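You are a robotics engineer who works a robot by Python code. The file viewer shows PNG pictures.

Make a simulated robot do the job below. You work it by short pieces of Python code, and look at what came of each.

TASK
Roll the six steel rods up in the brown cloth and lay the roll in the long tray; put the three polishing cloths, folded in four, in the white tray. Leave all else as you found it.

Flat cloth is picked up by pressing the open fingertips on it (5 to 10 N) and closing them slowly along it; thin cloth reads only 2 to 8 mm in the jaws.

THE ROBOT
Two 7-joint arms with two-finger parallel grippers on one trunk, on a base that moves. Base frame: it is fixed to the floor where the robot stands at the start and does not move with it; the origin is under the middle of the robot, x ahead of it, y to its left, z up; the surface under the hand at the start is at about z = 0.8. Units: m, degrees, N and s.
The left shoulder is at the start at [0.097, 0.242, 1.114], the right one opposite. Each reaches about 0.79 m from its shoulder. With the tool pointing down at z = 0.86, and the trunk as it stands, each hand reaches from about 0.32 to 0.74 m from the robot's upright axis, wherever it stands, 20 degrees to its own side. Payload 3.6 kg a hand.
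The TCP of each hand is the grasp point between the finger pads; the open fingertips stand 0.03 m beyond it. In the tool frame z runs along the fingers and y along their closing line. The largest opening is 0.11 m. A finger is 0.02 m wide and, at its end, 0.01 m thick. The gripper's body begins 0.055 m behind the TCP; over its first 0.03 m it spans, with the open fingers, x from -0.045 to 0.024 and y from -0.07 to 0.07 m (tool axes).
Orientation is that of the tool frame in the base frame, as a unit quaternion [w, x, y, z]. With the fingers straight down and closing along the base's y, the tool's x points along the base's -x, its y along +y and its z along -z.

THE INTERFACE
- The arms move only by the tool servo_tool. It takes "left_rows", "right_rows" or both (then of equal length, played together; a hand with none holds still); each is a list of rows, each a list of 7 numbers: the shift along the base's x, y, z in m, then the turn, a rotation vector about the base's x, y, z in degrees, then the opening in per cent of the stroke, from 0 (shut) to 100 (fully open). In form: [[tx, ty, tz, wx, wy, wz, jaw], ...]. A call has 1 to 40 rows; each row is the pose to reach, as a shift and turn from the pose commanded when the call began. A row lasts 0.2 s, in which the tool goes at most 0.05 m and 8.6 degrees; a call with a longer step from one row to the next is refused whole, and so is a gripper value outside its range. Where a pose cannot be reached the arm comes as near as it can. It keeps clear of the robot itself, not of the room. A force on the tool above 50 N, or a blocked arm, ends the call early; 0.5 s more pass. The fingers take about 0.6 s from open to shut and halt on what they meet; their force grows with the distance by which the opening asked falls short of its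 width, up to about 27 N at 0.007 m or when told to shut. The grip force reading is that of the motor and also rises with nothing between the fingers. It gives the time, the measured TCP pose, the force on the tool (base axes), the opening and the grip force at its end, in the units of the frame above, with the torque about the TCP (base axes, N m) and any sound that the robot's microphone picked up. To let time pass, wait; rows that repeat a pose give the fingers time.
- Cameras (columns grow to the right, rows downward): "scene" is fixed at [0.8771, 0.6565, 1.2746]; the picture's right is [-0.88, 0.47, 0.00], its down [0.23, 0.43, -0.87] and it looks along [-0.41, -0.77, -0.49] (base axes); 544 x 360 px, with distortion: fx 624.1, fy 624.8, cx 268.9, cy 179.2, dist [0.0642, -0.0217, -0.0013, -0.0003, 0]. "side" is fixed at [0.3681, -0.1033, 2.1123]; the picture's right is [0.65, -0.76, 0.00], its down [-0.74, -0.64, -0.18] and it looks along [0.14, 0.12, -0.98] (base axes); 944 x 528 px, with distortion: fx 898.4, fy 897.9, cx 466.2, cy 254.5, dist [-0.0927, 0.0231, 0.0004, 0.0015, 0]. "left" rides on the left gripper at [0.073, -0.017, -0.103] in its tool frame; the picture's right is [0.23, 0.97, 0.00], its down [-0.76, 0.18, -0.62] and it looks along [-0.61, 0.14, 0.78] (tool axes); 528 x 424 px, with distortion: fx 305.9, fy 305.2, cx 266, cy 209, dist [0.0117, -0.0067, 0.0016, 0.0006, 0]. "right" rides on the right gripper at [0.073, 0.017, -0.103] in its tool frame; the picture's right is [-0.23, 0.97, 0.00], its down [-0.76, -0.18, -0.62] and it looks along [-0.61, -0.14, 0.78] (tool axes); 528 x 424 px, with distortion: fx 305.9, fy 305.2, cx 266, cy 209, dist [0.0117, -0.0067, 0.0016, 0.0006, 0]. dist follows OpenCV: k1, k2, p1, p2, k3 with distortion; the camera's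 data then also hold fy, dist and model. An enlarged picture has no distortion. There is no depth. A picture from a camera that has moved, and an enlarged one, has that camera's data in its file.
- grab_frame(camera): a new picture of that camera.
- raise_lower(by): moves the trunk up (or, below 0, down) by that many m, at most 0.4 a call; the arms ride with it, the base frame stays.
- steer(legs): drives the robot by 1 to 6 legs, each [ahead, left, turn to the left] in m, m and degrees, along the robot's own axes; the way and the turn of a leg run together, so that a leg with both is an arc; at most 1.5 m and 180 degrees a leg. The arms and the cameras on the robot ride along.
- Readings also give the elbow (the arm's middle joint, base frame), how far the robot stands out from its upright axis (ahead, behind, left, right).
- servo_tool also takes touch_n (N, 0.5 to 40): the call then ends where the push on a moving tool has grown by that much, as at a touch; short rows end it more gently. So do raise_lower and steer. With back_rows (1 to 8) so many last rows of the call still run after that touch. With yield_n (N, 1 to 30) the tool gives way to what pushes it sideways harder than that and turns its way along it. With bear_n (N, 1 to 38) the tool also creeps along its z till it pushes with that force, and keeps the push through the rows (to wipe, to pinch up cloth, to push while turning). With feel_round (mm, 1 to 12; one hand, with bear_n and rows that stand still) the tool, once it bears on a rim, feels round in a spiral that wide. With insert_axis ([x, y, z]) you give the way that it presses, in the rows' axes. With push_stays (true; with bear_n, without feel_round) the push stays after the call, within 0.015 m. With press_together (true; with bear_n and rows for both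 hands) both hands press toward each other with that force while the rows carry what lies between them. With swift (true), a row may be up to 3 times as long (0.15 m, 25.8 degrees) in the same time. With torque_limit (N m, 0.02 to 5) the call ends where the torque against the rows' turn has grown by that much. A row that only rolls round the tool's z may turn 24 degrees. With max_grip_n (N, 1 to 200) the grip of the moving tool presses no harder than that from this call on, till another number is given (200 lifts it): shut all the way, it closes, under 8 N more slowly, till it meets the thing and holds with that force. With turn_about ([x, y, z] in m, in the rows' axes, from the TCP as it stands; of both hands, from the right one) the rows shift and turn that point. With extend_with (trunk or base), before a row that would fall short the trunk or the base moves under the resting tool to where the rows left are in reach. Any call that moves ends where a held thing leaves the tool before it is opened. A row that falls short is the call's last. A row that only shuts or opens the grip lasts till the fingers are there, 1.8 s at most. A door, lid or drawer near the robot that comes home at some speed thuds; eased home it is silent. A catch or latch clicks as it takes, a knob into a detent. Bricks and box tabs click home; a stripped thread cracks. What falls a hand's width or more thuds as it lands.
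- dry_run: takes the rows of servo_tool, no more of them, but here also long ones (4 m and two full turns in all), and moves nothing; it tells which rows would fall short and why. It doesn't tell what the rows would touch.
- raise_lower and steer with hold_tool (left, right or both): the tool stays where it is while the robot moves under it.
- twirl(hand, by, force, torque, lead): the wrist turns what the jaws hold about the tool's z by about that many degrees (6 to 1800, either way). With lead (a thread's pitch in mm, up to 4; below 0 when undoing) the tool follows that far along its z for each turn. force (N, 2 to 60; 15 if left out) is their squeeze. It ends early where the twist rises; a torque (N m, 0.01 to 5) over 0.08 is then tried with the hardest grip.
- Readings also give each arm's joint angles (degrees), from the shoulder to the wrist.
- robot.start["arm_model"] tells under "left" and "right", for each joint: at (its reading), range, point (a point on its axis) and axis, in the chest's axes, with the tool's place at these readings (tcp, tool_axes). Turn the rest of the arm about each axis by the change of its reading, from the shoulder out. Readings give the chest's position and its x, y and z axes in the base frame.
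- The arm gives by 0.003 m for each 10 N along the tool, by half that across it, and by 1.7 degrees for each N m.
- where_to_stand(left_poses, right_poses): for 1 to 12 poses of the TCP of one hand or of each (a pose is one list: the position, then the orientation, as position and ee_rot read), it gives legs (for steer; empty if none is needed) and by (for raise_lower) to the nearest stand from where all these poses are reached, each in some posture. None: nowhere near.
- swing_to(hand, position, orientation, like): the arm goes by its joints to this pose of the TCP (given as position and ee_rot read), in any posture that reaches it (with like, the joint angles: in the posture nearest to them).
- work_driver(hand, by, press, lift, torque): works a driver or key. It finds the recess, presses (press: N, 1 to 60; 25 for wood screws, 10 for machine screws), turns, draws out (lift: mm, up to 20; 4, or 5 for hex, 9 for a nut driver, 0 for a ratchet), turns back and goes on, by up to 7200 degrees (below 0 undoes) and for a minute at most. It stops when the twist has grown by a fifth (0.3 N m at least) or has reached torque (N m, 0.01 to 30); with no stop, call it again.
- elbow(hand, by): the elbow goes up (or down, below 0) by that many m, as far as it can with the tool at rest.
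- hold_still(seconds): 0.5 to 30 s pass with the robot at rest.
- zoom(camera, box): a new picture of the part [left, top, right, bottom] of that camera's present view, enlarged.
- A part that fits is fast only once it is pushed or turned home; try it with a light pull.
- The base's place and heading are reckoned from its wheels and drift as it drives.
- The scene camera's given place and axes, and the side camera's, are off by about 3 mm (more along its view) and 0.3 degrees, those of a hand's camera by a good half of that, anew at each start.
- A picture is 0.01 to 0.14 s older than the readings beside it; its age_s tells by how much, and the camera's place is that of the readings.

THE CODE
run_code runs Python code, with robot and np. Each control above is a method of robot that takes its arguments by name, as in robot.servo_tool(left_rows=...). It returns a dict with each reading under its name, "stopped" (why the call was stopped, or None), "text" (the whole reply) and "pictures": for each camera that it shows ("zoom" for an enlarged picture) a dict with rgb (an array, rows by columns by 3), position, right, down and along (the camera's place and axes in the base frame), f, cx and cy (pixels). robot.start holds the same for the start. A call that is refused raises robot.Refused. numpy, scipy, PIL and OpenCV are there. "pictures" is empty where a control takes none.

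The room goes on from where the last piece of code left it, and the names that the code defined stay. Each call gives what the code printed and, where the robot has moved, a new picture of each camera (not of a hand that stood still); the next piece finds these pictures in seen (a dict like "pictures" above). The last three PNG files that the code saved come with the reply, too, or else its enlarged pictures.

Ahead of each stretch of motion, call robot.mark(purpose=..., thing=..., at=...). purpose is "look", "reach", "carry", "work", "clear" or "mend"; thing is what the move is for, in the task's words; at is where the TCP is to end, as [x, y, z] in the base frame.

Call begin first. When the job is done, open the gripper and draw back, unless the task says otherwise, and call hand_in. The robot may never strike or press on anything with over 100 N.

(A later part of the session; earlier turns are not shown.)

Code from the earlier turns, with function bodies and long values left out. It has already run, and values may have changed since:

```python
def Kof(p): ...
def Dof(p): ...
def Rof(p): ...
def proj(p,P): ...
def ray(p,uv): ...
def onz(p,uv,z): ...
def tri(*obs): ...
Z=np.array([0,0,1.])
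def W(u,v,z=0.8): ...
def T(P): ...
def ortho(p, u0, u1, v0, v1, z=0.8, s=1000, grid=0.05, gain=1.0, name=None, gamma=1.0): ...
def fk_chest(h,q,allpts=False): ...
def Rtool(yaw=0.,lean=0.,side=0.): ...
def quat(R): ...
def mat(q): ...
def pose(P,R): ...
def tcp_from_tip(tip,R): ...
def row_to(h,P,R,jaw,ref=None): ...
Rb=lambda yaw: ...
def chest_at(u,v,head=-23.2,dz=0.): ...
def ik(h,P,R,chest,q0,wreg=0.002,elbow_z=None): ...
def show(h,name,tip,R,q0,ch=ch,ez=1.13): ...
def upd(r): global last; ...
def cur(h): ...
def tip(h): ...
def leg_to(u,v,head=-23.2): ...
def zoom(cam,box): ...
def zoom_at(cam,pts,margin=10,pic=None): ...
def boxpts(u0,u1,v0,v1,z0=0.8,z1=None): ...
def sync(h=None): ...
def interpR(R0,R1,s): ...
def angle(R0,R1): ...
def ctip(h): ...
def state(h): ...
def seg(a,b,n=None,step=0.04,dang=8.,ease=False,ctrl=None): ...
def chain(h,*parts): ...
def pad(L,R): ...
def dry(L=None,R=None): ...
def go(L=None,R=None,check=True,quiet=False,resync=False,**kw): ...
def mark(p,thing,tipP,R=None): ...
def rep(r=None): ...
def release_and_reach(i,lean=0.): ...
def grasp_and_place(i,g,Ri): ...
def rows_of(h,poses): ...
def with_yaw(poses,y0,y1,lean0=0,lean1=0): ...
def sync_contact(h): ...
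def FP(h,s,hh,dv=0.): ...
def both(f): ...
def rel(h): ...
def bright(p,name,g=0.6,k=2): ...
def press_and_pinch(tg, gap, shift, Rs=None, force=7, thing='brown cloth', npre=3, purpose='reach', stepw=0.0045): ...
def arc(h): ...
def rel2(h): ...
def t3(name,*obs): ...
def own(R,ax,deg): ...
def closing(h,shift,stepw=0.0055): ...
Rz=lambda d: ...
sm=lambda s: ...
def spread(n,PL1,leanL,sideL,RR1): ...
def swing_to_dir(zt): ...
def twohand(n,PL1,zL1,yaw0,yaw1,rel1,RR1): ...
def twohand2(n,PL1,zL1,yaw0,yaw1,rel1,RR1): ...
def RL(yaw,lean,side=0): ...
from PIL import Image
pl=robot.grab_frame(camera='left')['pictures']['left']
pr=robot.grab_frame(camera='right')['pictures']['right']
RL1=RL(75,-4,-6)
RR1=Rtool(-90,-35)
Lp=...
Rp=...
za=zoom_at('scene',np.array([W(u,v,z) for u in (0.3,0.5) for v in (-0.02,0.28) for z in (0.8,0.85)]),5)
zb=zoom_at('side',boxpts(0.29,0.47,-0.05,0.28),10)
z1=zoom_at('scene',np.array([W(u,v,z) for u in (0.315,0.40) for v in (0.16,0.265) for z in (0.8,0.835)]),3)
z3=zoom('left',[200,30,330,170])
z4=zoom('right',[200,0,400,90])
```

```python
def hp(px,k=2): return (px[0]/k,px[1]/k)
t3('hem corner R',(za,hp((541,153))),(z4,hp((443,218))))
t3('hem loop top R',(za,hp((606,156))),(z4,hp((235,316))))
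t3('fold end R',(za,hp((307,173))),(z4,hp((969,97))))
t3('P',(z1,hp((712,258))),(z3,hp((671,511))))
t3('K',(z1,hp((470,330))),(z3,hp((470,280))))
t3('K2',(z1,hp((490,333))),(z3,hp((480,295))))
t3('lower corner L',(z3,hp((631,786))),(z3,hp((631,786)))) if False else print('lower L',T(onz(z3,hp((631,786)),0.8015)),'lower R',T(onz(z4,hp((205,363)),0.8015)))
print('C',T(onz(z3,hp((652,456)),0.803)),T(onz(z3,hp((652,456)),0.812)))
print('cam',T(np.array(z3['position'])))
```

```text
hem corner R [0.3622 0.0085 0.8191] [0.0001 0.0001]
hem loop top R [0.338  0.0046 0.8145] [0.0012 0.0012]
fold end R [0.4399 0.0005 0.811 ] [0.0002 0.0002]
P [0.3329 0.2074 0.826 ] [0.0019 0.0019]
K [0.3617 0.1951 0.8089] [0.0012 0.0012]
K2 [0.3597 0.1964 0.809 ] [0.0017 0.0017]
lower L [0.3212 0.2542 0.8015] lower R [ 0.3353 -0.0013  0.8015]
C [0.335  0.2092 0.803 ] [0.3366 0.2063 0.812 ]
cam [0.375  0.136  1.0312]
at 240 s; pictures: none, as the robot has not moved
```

```python
RLg=Rtool(158);RRg=Rtool(-90,0,-5)
Lp=chain('left',((W(0.346,0.2015,0.848),RLg,0.022),dict(ease=True,ctrl=[W(0.347,0.202,0.89)])))
Rp=chain('right',((W(0.351,0.017,0.846),RRg,0.036),dict(n=len(Lp),ease=True,ctrl=[W(0.345,0.01,0.885)])))
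print(len(Lp),dry(Lp,Rp))
mark('mend','polishing cloth (cream): curled hem',W(0.346,0.2015,0.848),RLg)
go(Lp,Rp)
z5=zoom('left',[190,70,350,230]);bright(z5,'a.png',0.7,2)
z6=zoom('right',[170,60,350,220]);bright(z6,'b.png',1.0,2)
z7=zoom_at('scene',np.array([W(u,v,z) for u in (0.315,0.40) for v in (0.16,0.265) for z in (0.8,0.86)]),3)
bright(z7,'c.png',0.8,2)
```

```text
11 every row is in reach
t 243.0 stopped: None
  left tip [0.3455 0.2025 0.8461] F [ 0.2 -0.3  0.4] w 0.0215 gf 0.0 q [ 110   32 -108  111  117  -89  -99] el [0.26 0.47 1.14]
  right tip [0.352  0.0176 0.8434] F [ 0.5 -0.2 -0.3] w 0.0367 gf 0.0 q [ 114   23 -114  106 -104   75  -32] el [ 0.27 -0.26  1.17]
at 243 s; pictures: scene, right, left, side, a.png, b.png, c.png
```

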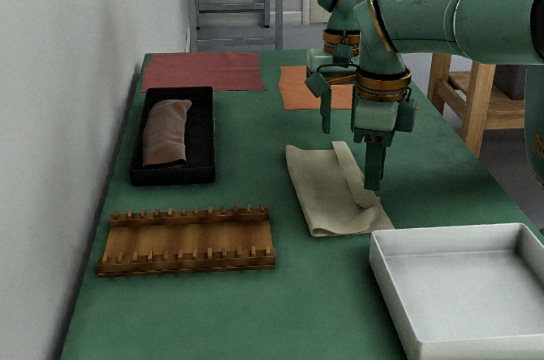

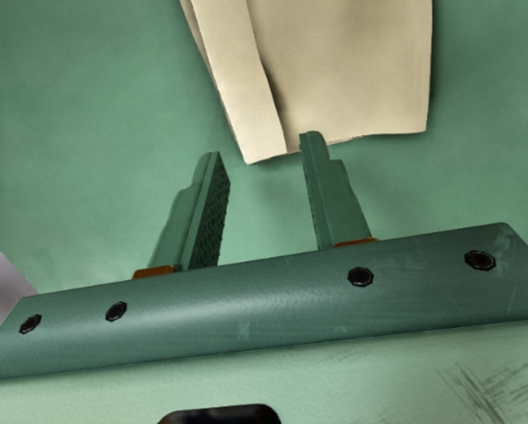

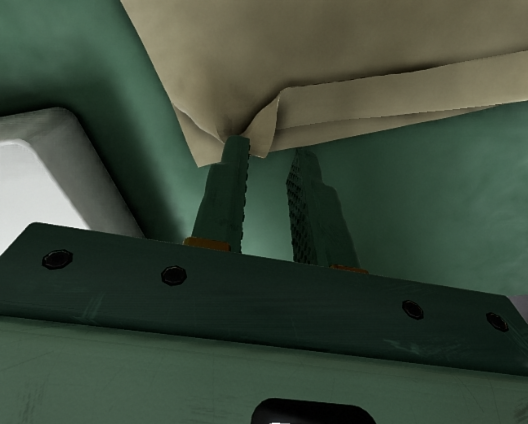

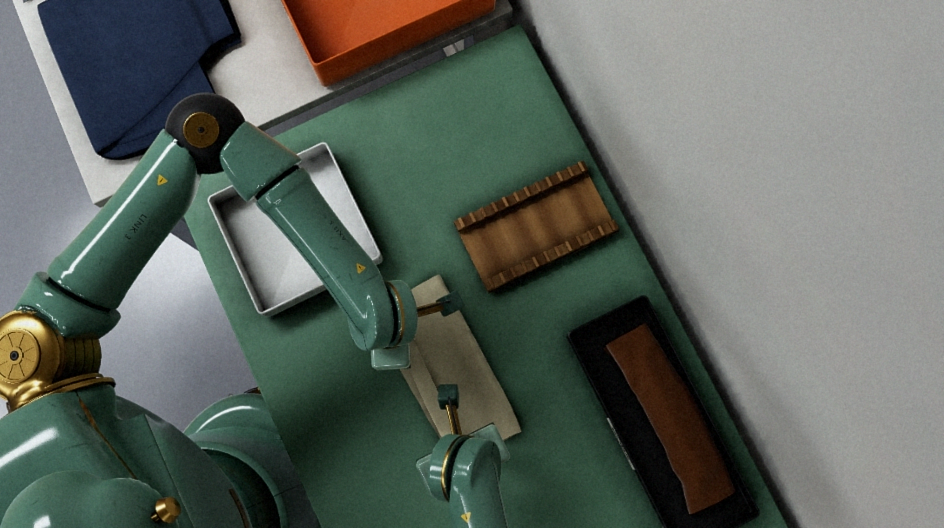

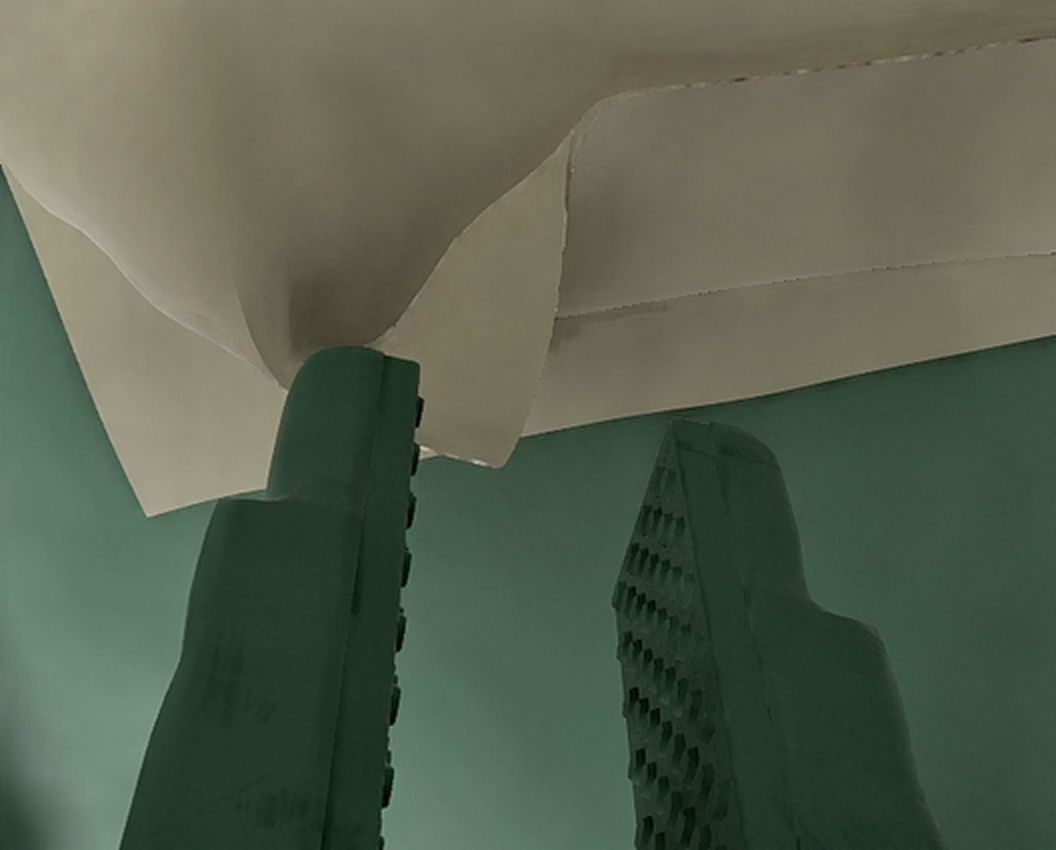

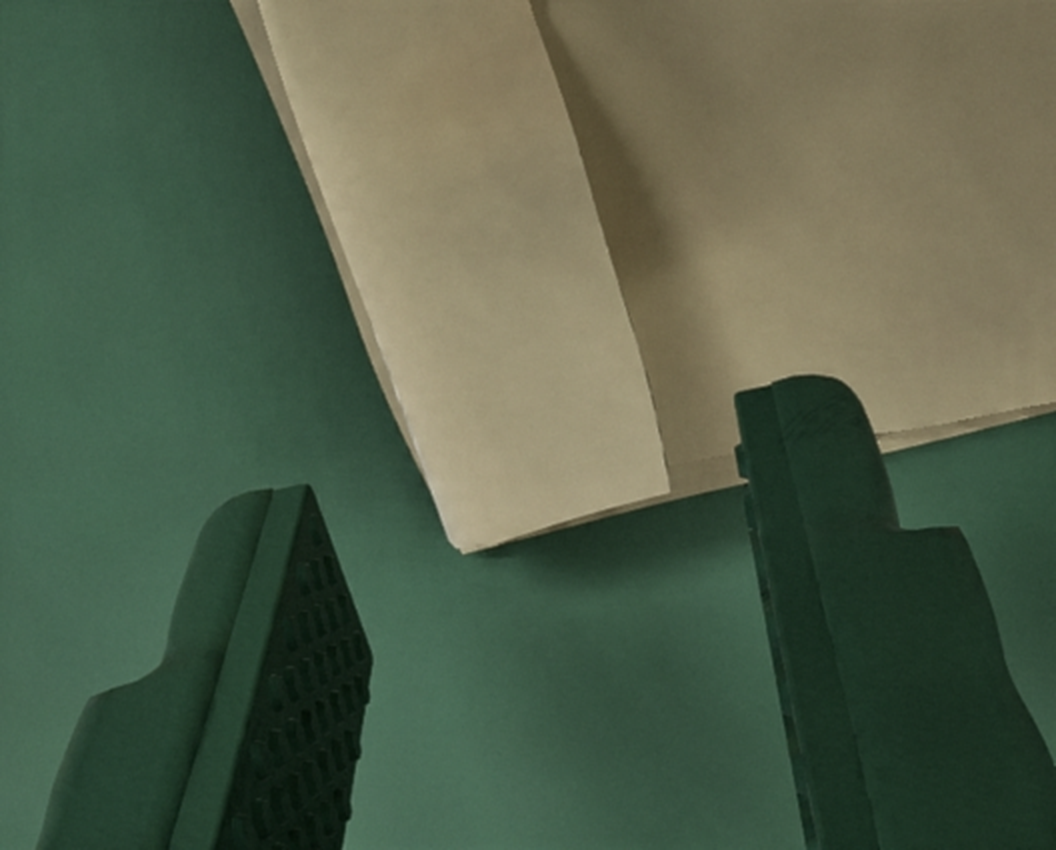

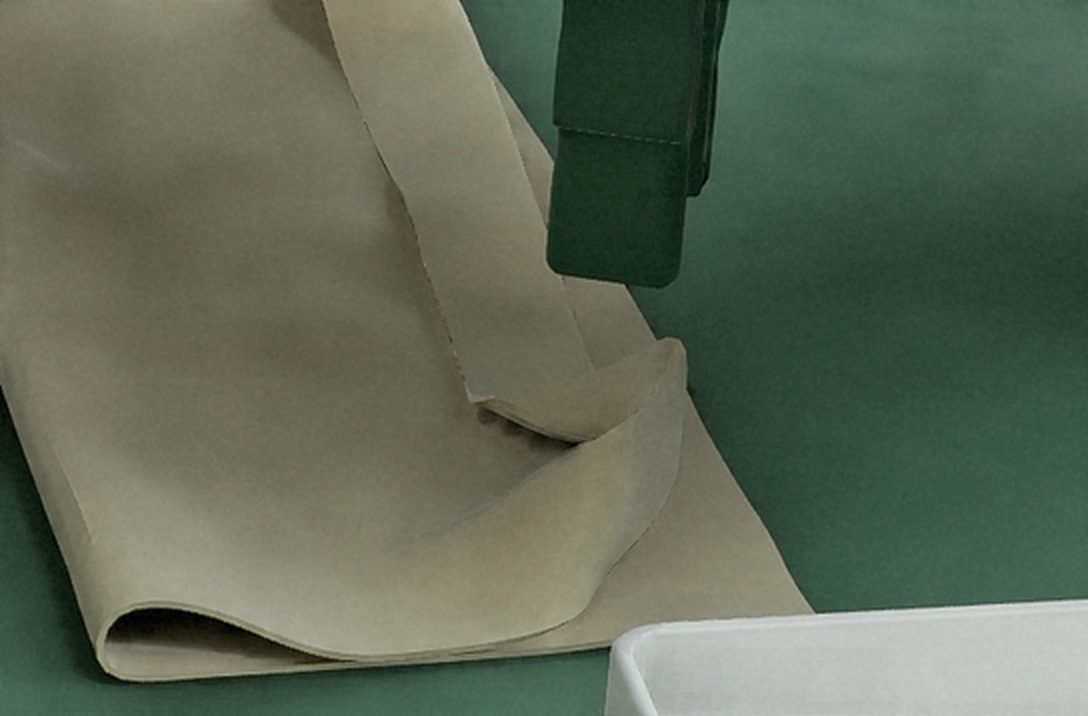

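```python
t3('P',(z5,hp((500,466))),(z3,hp((671,511))))
t3('K',(z5,hp((572,140))),(z3,hp((480,295))))
t3('lowerL',(z5,hp((148,516))),(z3,hp((631,786))))
t3('ridge',(z5,hp((290,388))),(z3,hp((520,635))))
t3('hemR',(z6,hp((668,491))),(z4,hp((443,218))))
t3('hemR',(z6,hp((668,491))),(za,hp((541,153))))
print('base',T(onz(z5,hp((460,235)),0.808)),T(onz(z5,hp((400,322)),0.810)))
print('loopR',T(onz(z6,hp((450,540)),0.811)),T(onz(z6,hp((400,400)),0.811)),'edge',T(onz(z6,hp((650,375)),0.819)),T(onz(z6,hp((625,300)),0.819)))
```

```text
P [0.3354 0.2062 0.8265] [0.0007 0.0007]
K [0.3623 0.1947 0.8102] [0.0013 0.0013]
lowerL [0.3215 0.2536 0.8014] [0.0007 0.0007]
ridge [0.3467 0.2266 0.8244] [0.0008 0.0008]
hemR [0.3611 0.009  0.8219] [0. 0.]
hemR [0.3614 0.0073 0.8184] [0.0005 0.0005]
base [0.3543 0.2071 0.808 ] [0.3464 0.2152 0.81  ]
loopR [0.3348 0.0039 0.811 ] [0.3339 0.0213 0.811 ] edge [0.3616 0.0208 0.819 ] [0.3607 0.029  0.819 ]
at 243 s; pictures: none, as the robot has not moved
```

```python
G=W(0.3505,0.2055,0.8095)
Lp=chain('left',((G,RLg,0.026),dict(n=3,ease=True)))
Lp+=[(G,RLg,0.022),(G,RLg,0.017),(G+Z*0.001,RLg,0.012),(G+Z*0.002,RLg,0.006),(G+Z*0.002,RLg,0.0)]
def rp(f,n_,z,closed=False): return (W((f+n_)/2,0.018,z),RRg,0.0 if closed else f-n_)
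Rp=chain('right',(rp(0.369,0.327,0.810),dict(n=3,ease=True)))
Rp+=[rp(0.361,0.327,0.810),rp(0.353,0.326,0.817),rp(0.345,0.326,0.822),rp(0.339,0.328,0.824),rp(0.336,0.336,0.824,True)]
Lp.append(Lp[-1]);Rp.append(Rp[-1])
mark('mend','polishing cloth (cream): take the top edge again',G,RLg)
go(Lp,Rp)
z5=zoom('left',[190,70,350,230]);bright(z5,'a.png',0.7,2)
z6=zoom('right',[170,60,350,220]);bright(z6,'b.png',1.0,2)
z7=zoom_at('scene',np.array([W(u,v,z) for u in (0.315,0.44) for v in (0.0,0.265) for z in (0.8,0.85)]),3)
bright(z7,'c.png',0.8,2)
```

```text
t 244.9 stopped: None
  left tip [0.3494 0.2063 0.8096] F [ 0.2 -0.5  0.2] w 0.0018 gf 27.4 q [ 105   32 -109  109  111  -86 -100] el [0.26 0.47 1.12]
  right tip [0.337  0.0181 0.8213] F [ 0.2 -0.1 -0.4] w 0.0019 gf 26.9 q [ 112   23 -115  108 -108   73  -28] el [ 0.27 -0.26  1.15]
at 245 s; pictures: scene, right, left, side, a.png, b.png, c.png
```

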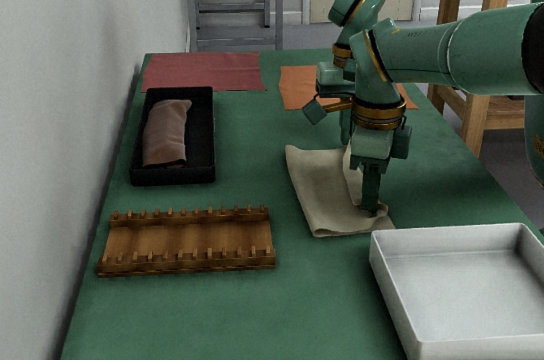

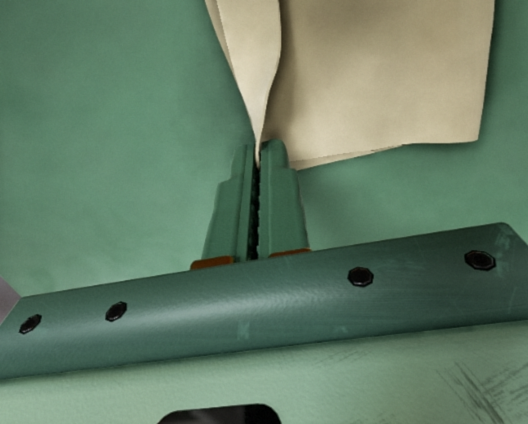

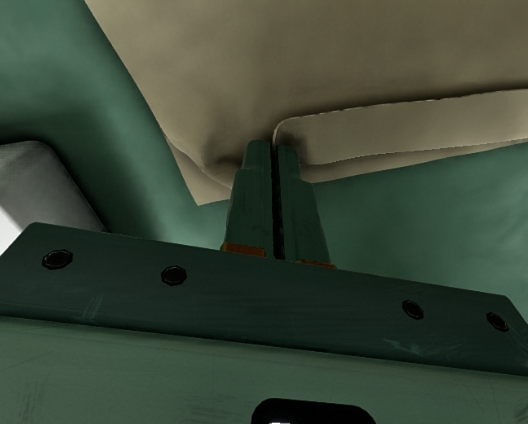

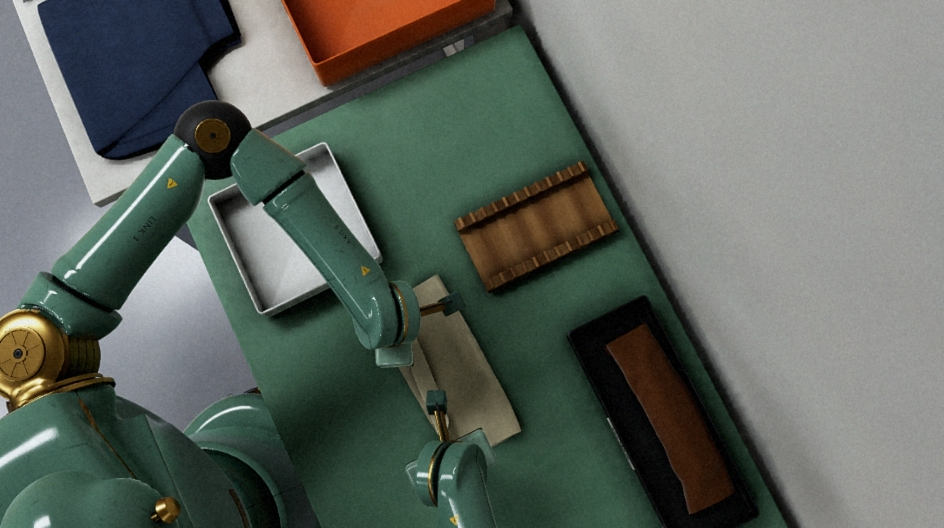

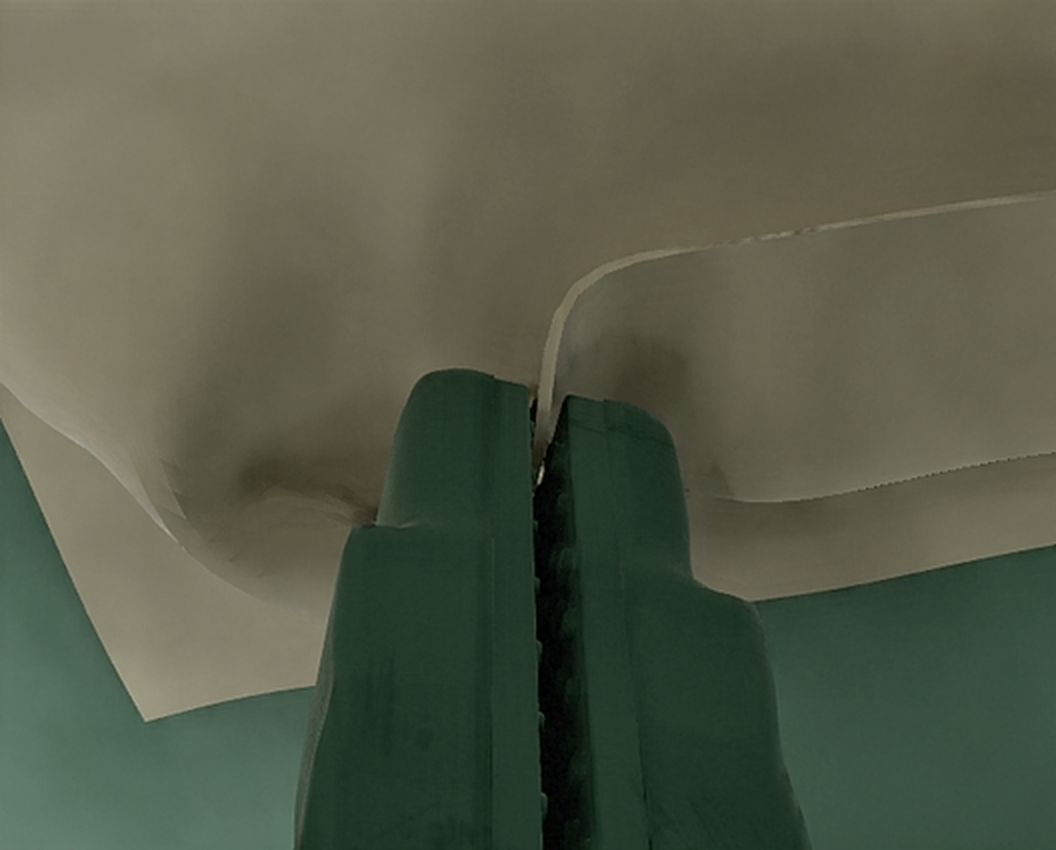

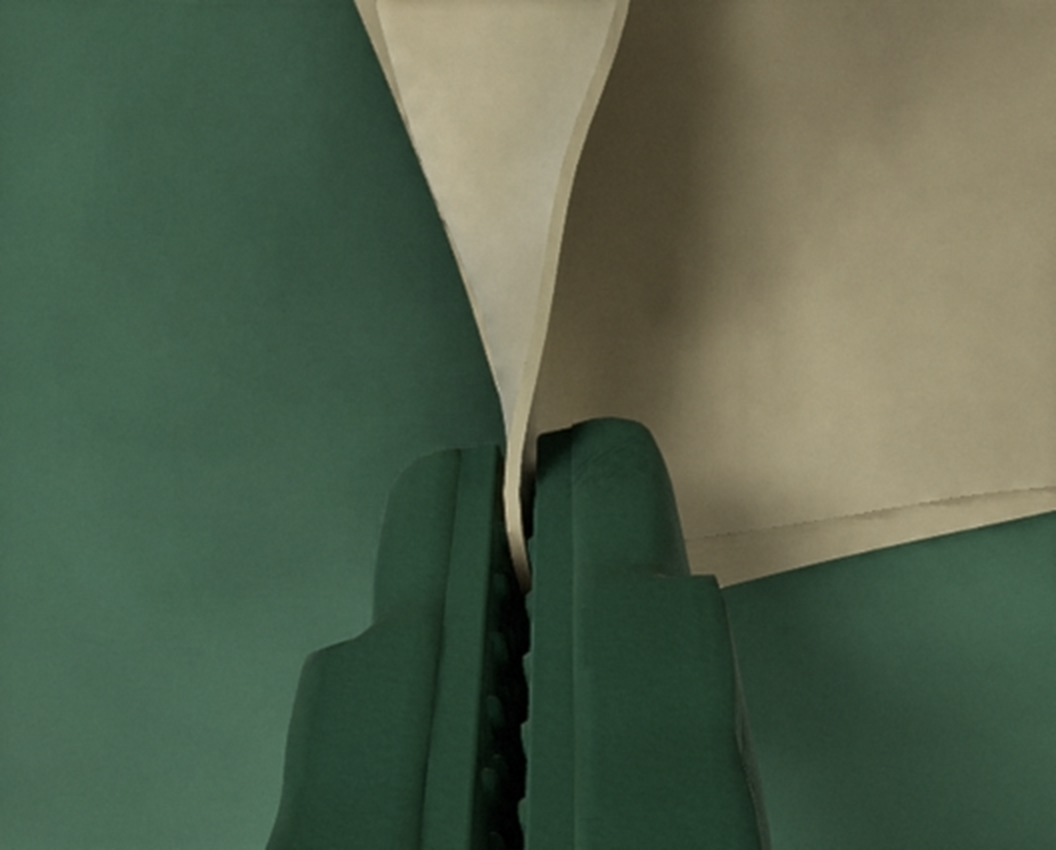

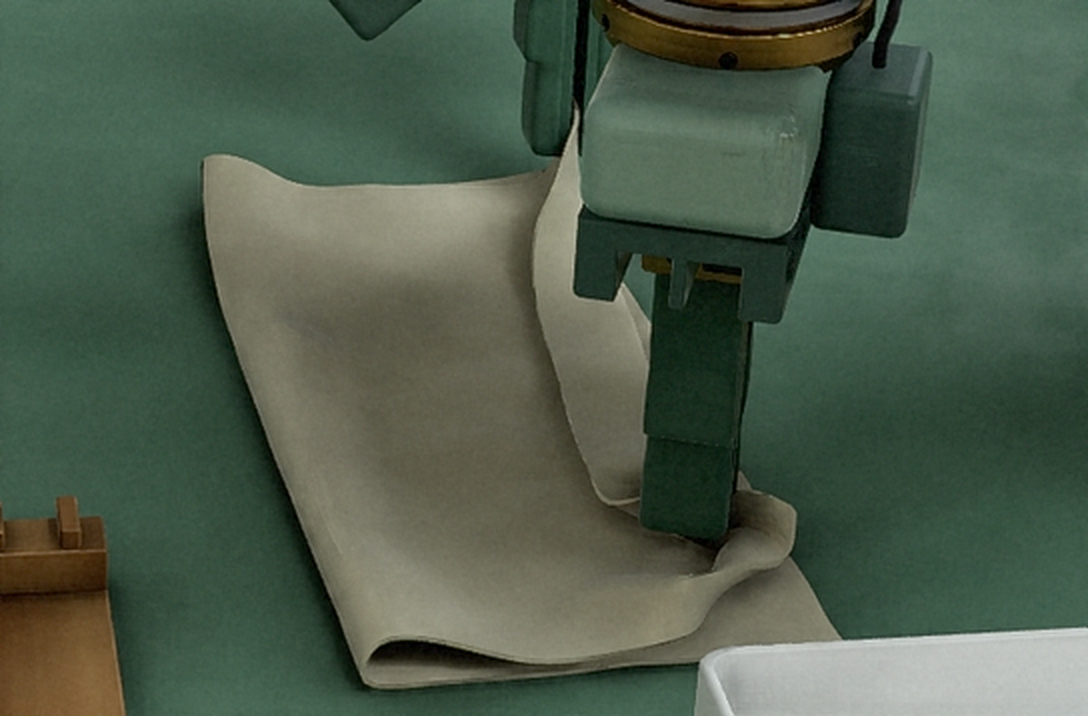

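```python
RLu=RL(98,0,18)
Lp=chain('left',((W(0.402,0.215,0.893),RLu,0.0),dict(ease=True,ctrl=[W(0.36,0.211,0.865)])))
Rp=chain('right',((W(0.414,0.021,0.893),RRg,0.0),dict(n=len(Lp),ease=True,ctrl=[W(0.36,0.019,0.865)])))
print(len(Lp),dry(Lp,Rp))
mark('mend','polishing cloth (cream): straighten the top edge',W(0.402,0.215,0.893),RLu)
go(Lp,Rp)
z7=zoom_at('scene',np.array([W(u,v,z) for u in (0.315,0.47) for v in (0.0,0.265) for z in (0.8,0.92)]),3)
bright(z7,'c.png',0.8,2)
zb=zoom_at('side',boxpts(0.29,0.49,-0.05,0.28),10)
ortho(zb,0.28,0.5,-0.06,0.3,s=2600,name='b.png',grid=0.02)
```

```text
11 every row is in reach
t 247.6 stopped: None
  left tip [0.4011 0.2156 0.8913] F [ 0.4 -0.4  0.1] w 0.0018 gf 27.4 q [  87   41  -72  102  121 -102 -172] el [0.22 0.51 1.06]
  right tip [0.4149 0.0216 0.8904] F [ 0.3 -0.1 -0.5] w 0.0019 gf 27.2 q [ 117   20 -112   90  -97   82  -48] el [ 0.28 -0.24  1.18]
at 248 s; pictures: scene, right, left, side, c.png, b.png
```

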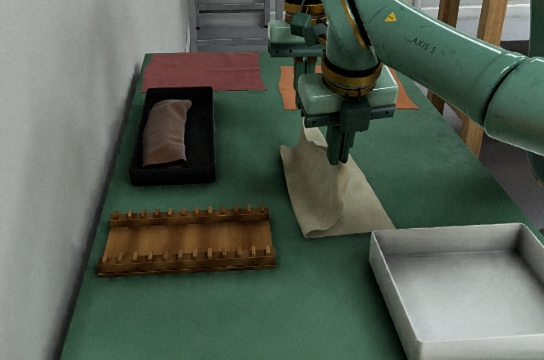

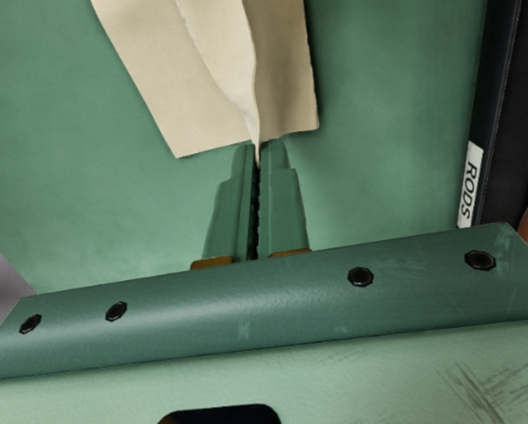

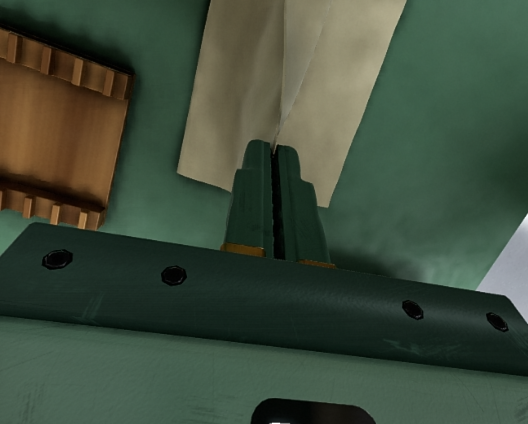

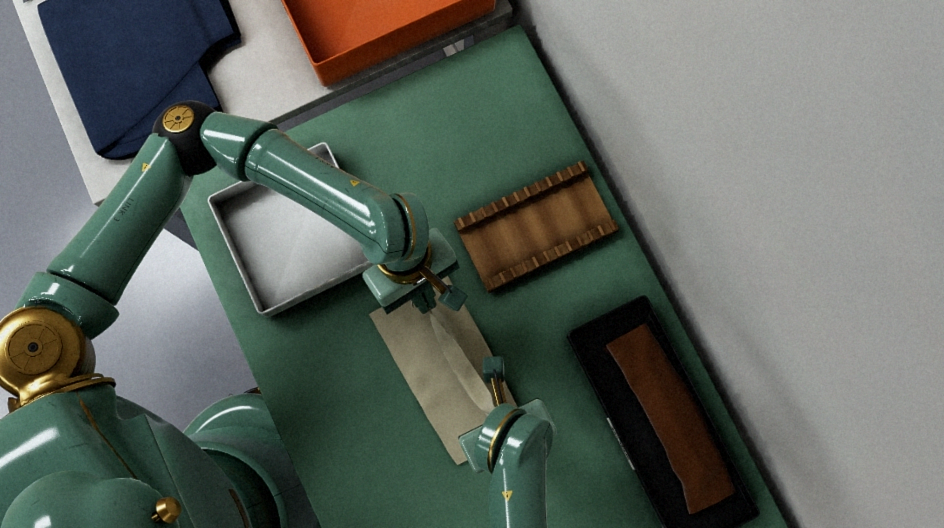

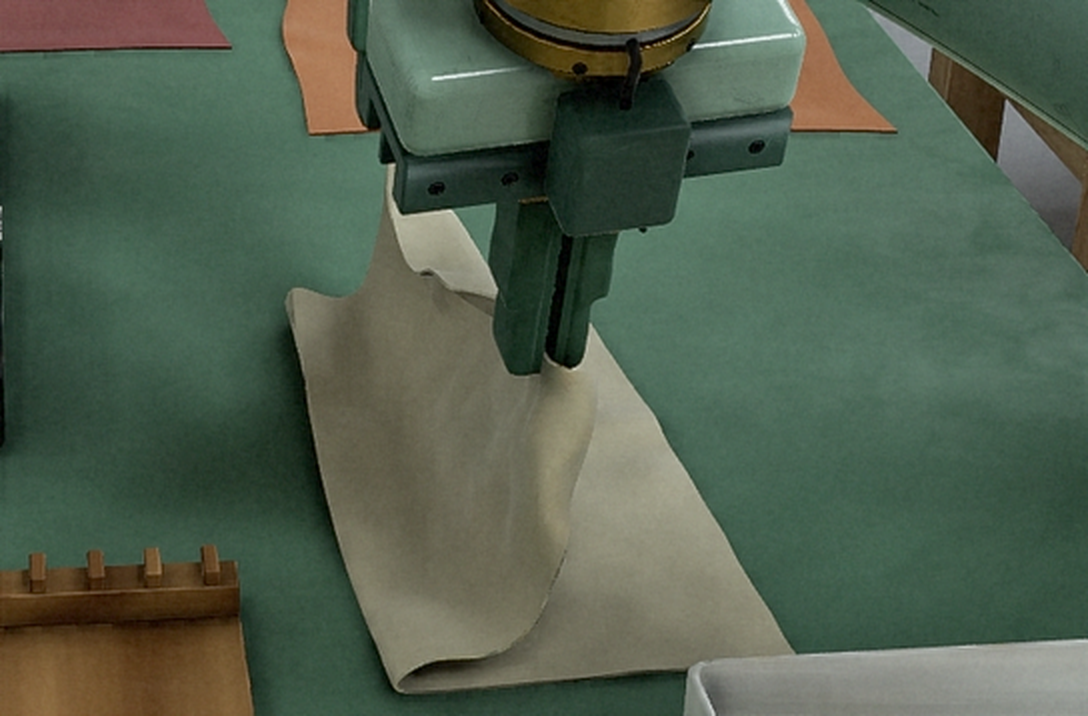

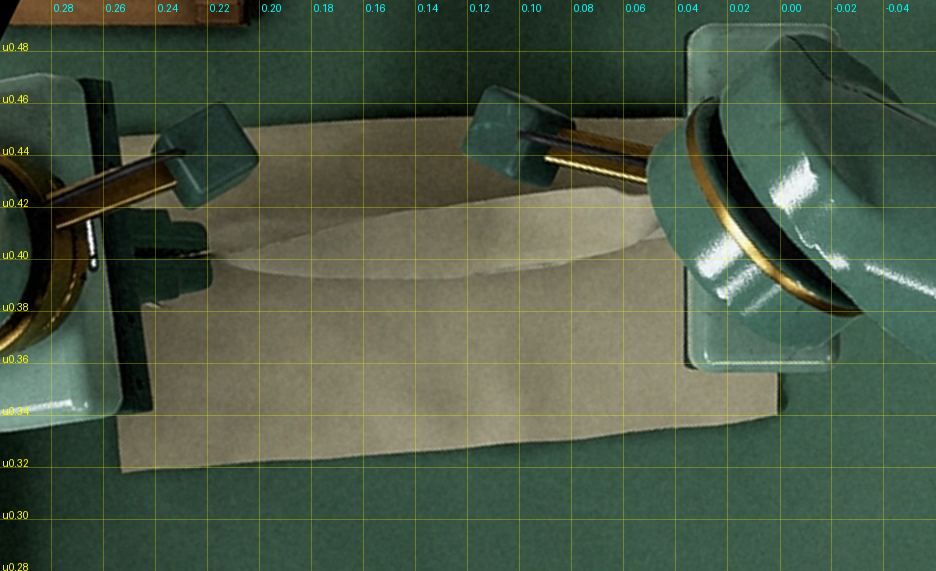

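```python
z7=zoom_at('scene',np.array([W(u,v,z) for u in (0.36,0.44) for v in (0.19,0.265) for z in (0.83,0.91)]),3)
bright(z7,'a.png',0.8,2)
z8=zoom_at('side',np.array([W(u,v,z) for u in (0.36,0.44) for v in (0.17,0.265) for z in (0.83,0.91)]),3)
bright(z8,'b.png',0.8,1)
z5=zoom('left',[190,70,350,230]);bright(z5,'c.png',0.7,2)
```

```text
at 248 s; pictures: a.png, b.png, c.png
```

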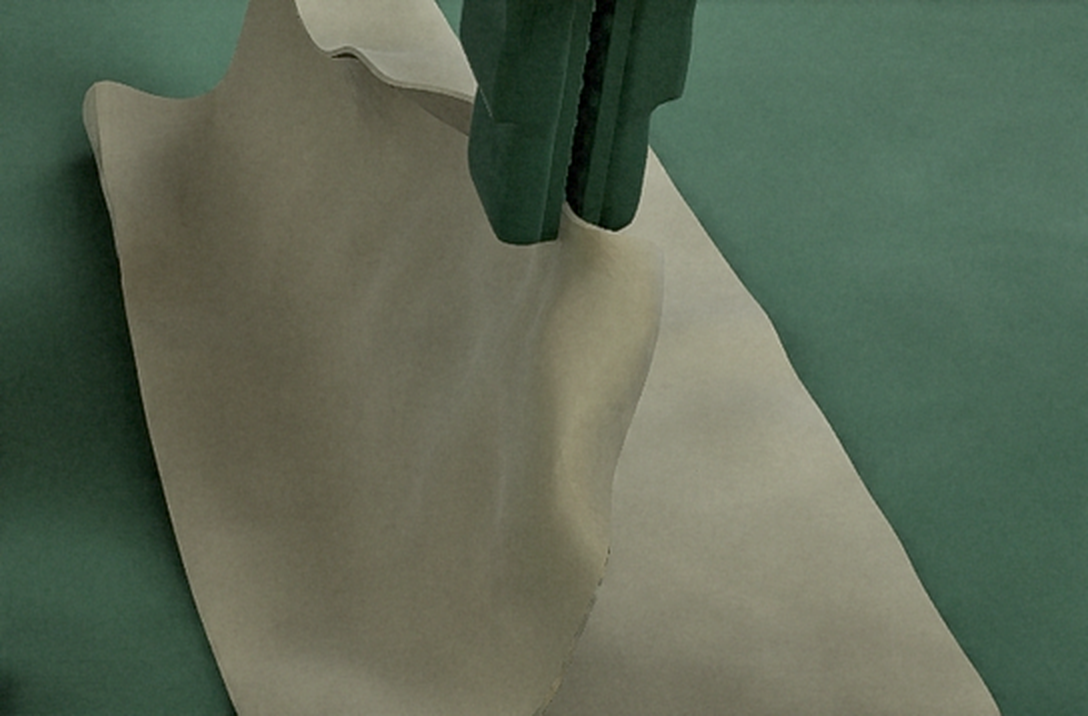

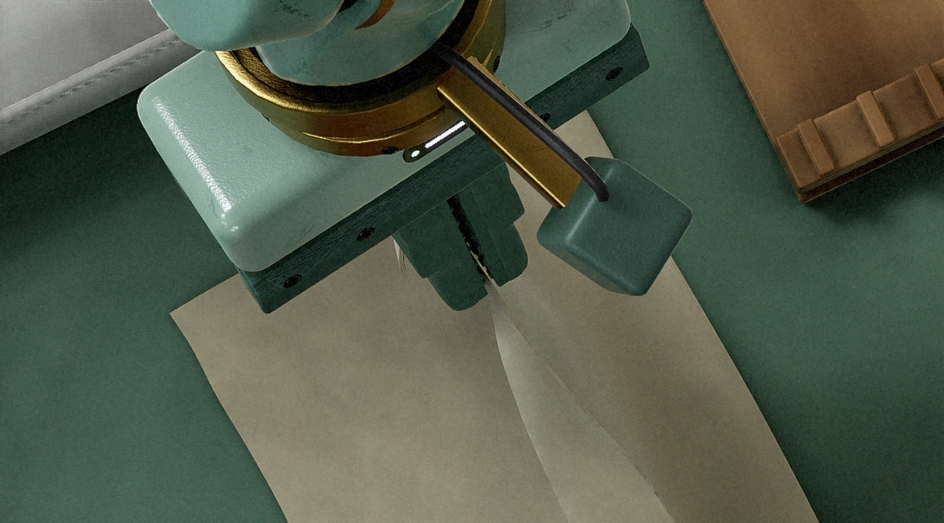

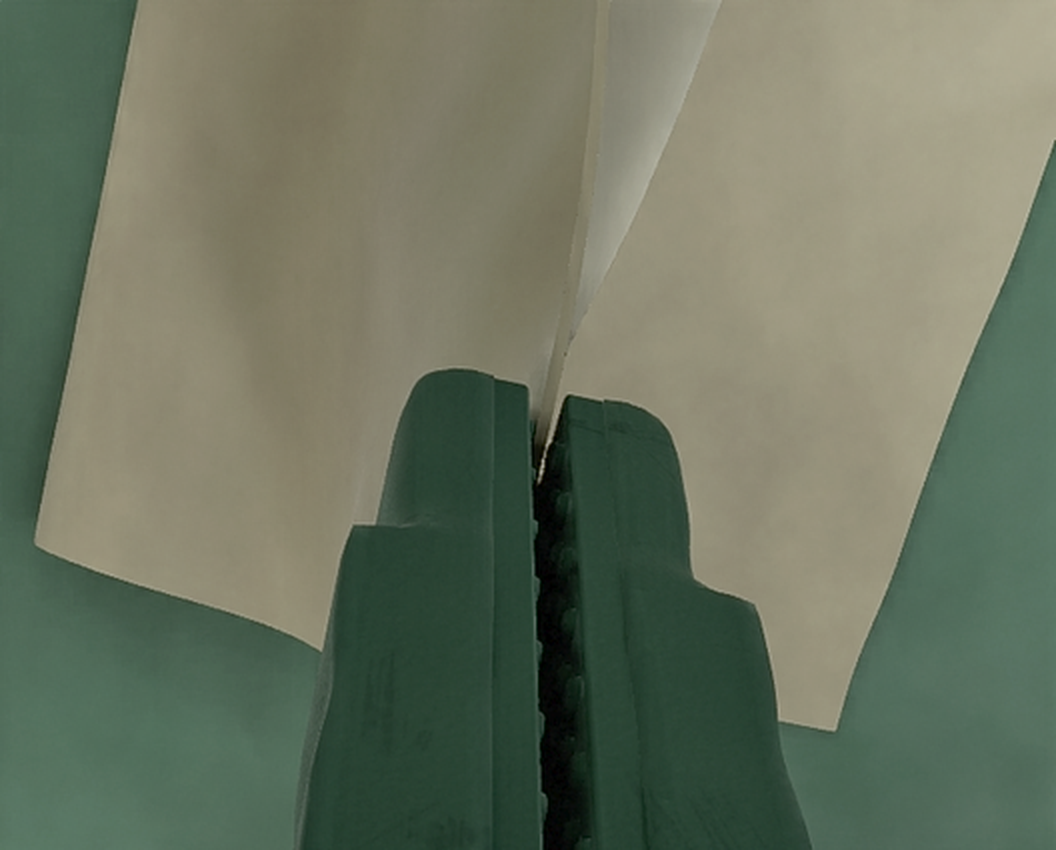

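```python
z6=zoom('right',[160,60,340,220]);bright(z6,'b.png',1.0,2)
z7=zoom_at('scene',np.array([W(u,v,z) for u in (0.40,0.47) for v in (0.0,0.05) for z in (0.8,0.86)]),3)
bright(z7,'a.png',0.8,2)
print(T(onz(z5,hp((37,543)),0.804)),T(onz(z5,hp((835,730)),0.8015)))
```

```text
[0.4469 0.2627 0.804 ] [0.3197 0.2537 0.8015]
at 248 s; pictures: b.png, a.png
```

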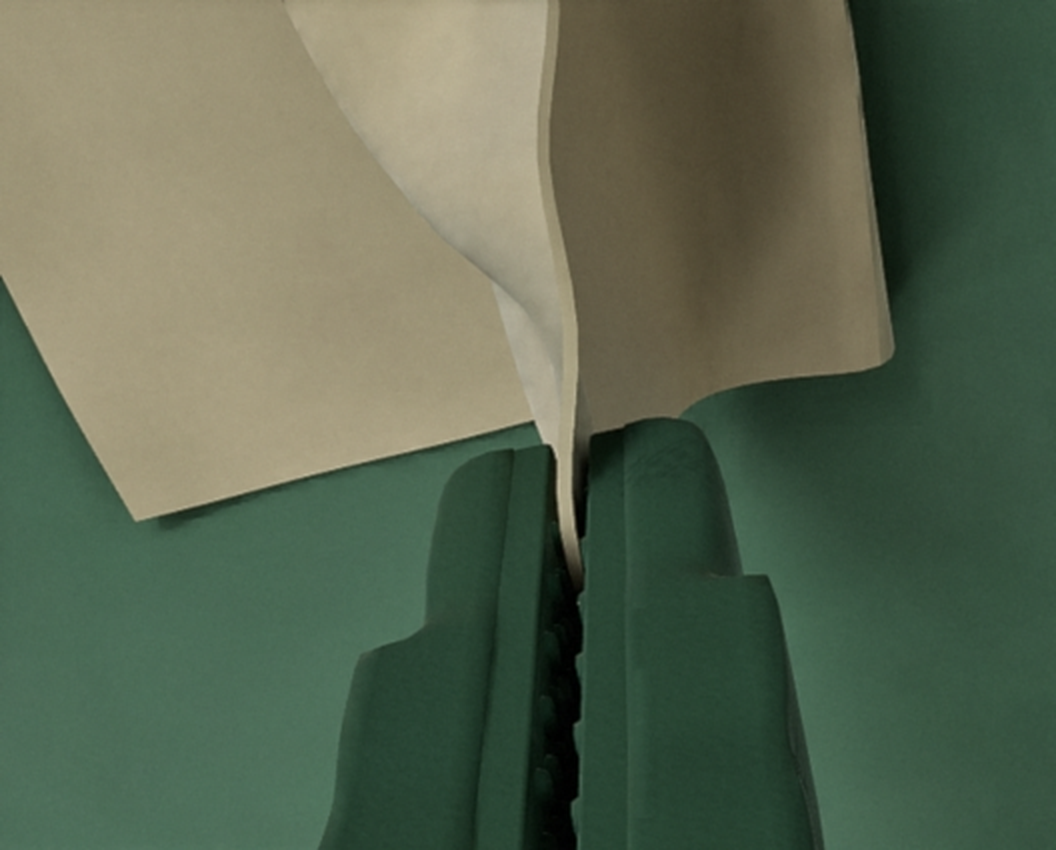

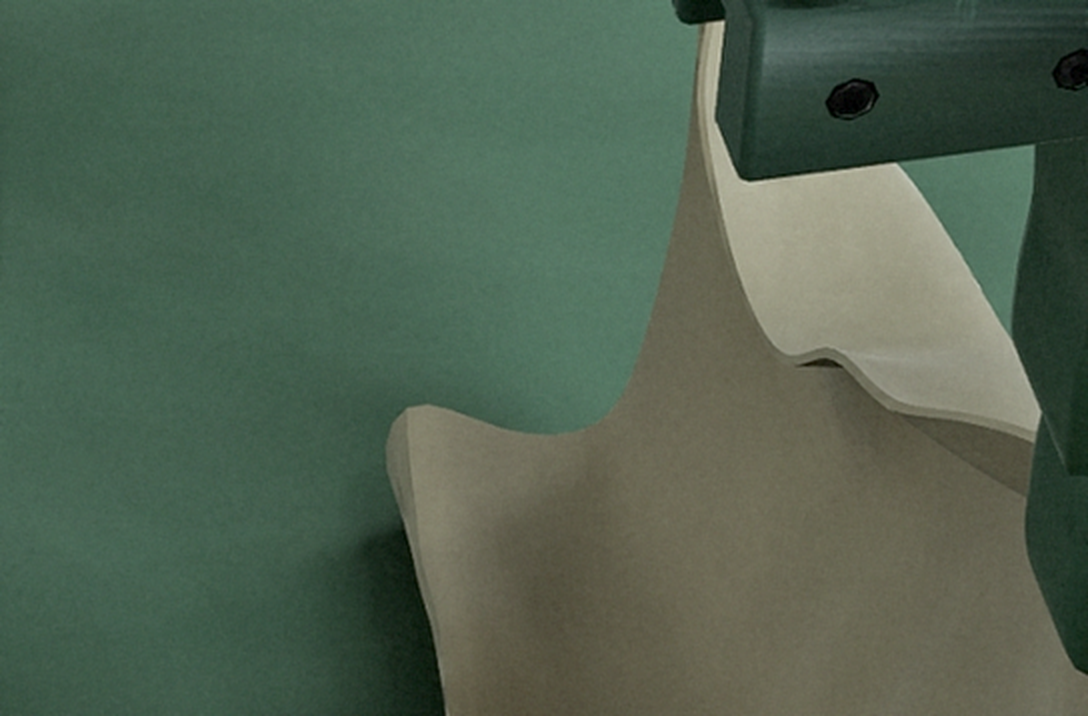

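```python
RLd=RL(90,-40,14);RRd=Rtool(-90,-36,-5)
Lp=chain('left',((W(0.398,0.221,0.891),RL(98,-4,18),0.0),dict(n=1)),((W(0.334,0.213,0.8125),RLd,0.0),dict(n=8,ease=True,ctrl=[W(0.335,0.226,0.872)])))
Rp=chain('right',((W(0.413,0.019,0.892),Rtool(-90,-4,-5),0.0),dict(n=1)),((W(0.354,0.012,0.8135),RRd,0.0),dict(n=8,ease=True,ctrl=[W(0.355,0.0245,0.872)])))
print([round(float(np.linalg.norm(a[0]-b[0])),4) for a,b in zip(Lp,Rp)])
print(dry(Lp,Rp))
```

```text
[0.2026, 0.2025, 0.2024, 0.2024, 0.2024, 0.2023, 0.2022, 0.2021, 0.202]
every row is in reach
at 248 s; pictures: scene, side
```

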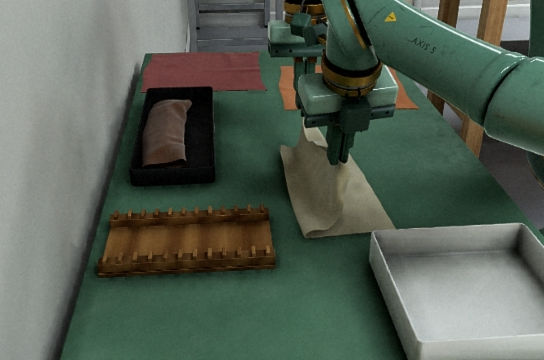

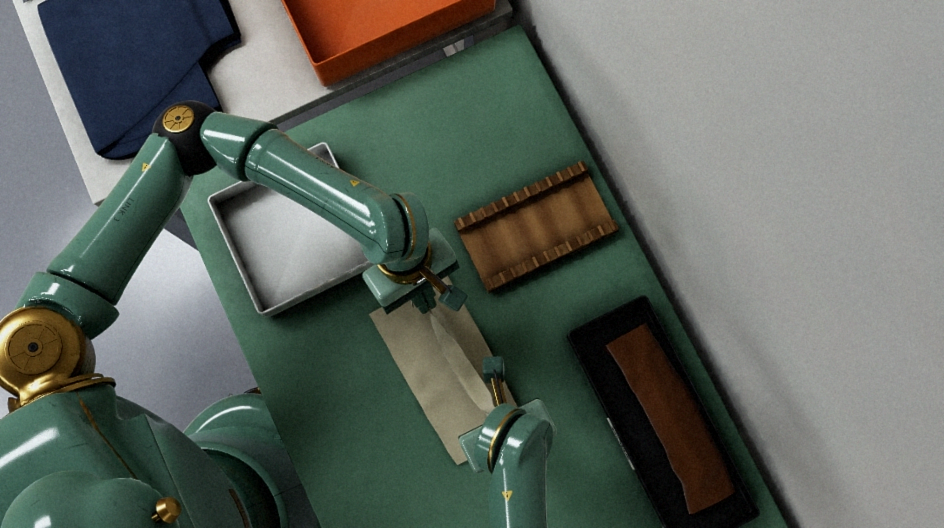

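```python
def body(P,R):
    pts=np.array([[x,y,z] for x in (-0.045,0.024) for y in (-0.07,0.07) for z in (-0.085,-0.14)])
    return np.array([T(P+R@p) for p in pts])
b=body(*Lp[-1][:2]);print(b[:,2].min(),b[:,1].max());print(np.round(b,3))
assert b[:,2].min()>0.812 and b[:,1].max()<0.305
mark('work','polishing cloth (cream): first fold',Lp[-1][0],RLd)
go(Lp,Rp)
z7=zoom_at('scene',np.array([W(u,v,z) for u in (0.315,0.47) for v in (0.0,0.265) for z in (0.8,0.85)]),3)
bright(z7,'c.png',0.8,2)
zb=zoom_at('side',boxpts(0.29,0.49,-0.05,0.28),10)
ortho(zb,0.28,0.5,-0.06,0.3,s=2600,name='b.png',grid=0.02)
```

```text
0.8223449559414049 0.28784193594402685
[[0.336 0.278 0.912]
 [0.3   0.288 0.953]
 [0.229 0.268 0.822]
 [0.194 0.278 0.863]
 [0.331 0.21  0.925]
 [0.296 0.22  0.966]
 [0.224 0.2   0.835]
 [0.189 0.211 0.876]]
t 250.1 stopped: None
  left tip [0.3332 0.2131 0.8106] F [ 0.1 -0.4  0. ] w 0.0018 gf 27.0 q [  61   50  -82  139   43  -95 -152] el [0.15 0.54 0.97]
  right tip [0.3545 0.012  0.8105] F [-2.  -0.4  0.3] w 0.0019 gf 26.9 q [ 116   15 -132  127 -164   80   21] el [ 0.28 -0.22  1.17]
at 250 s; pictures: scene, right, left, side, c.png, b.png
```

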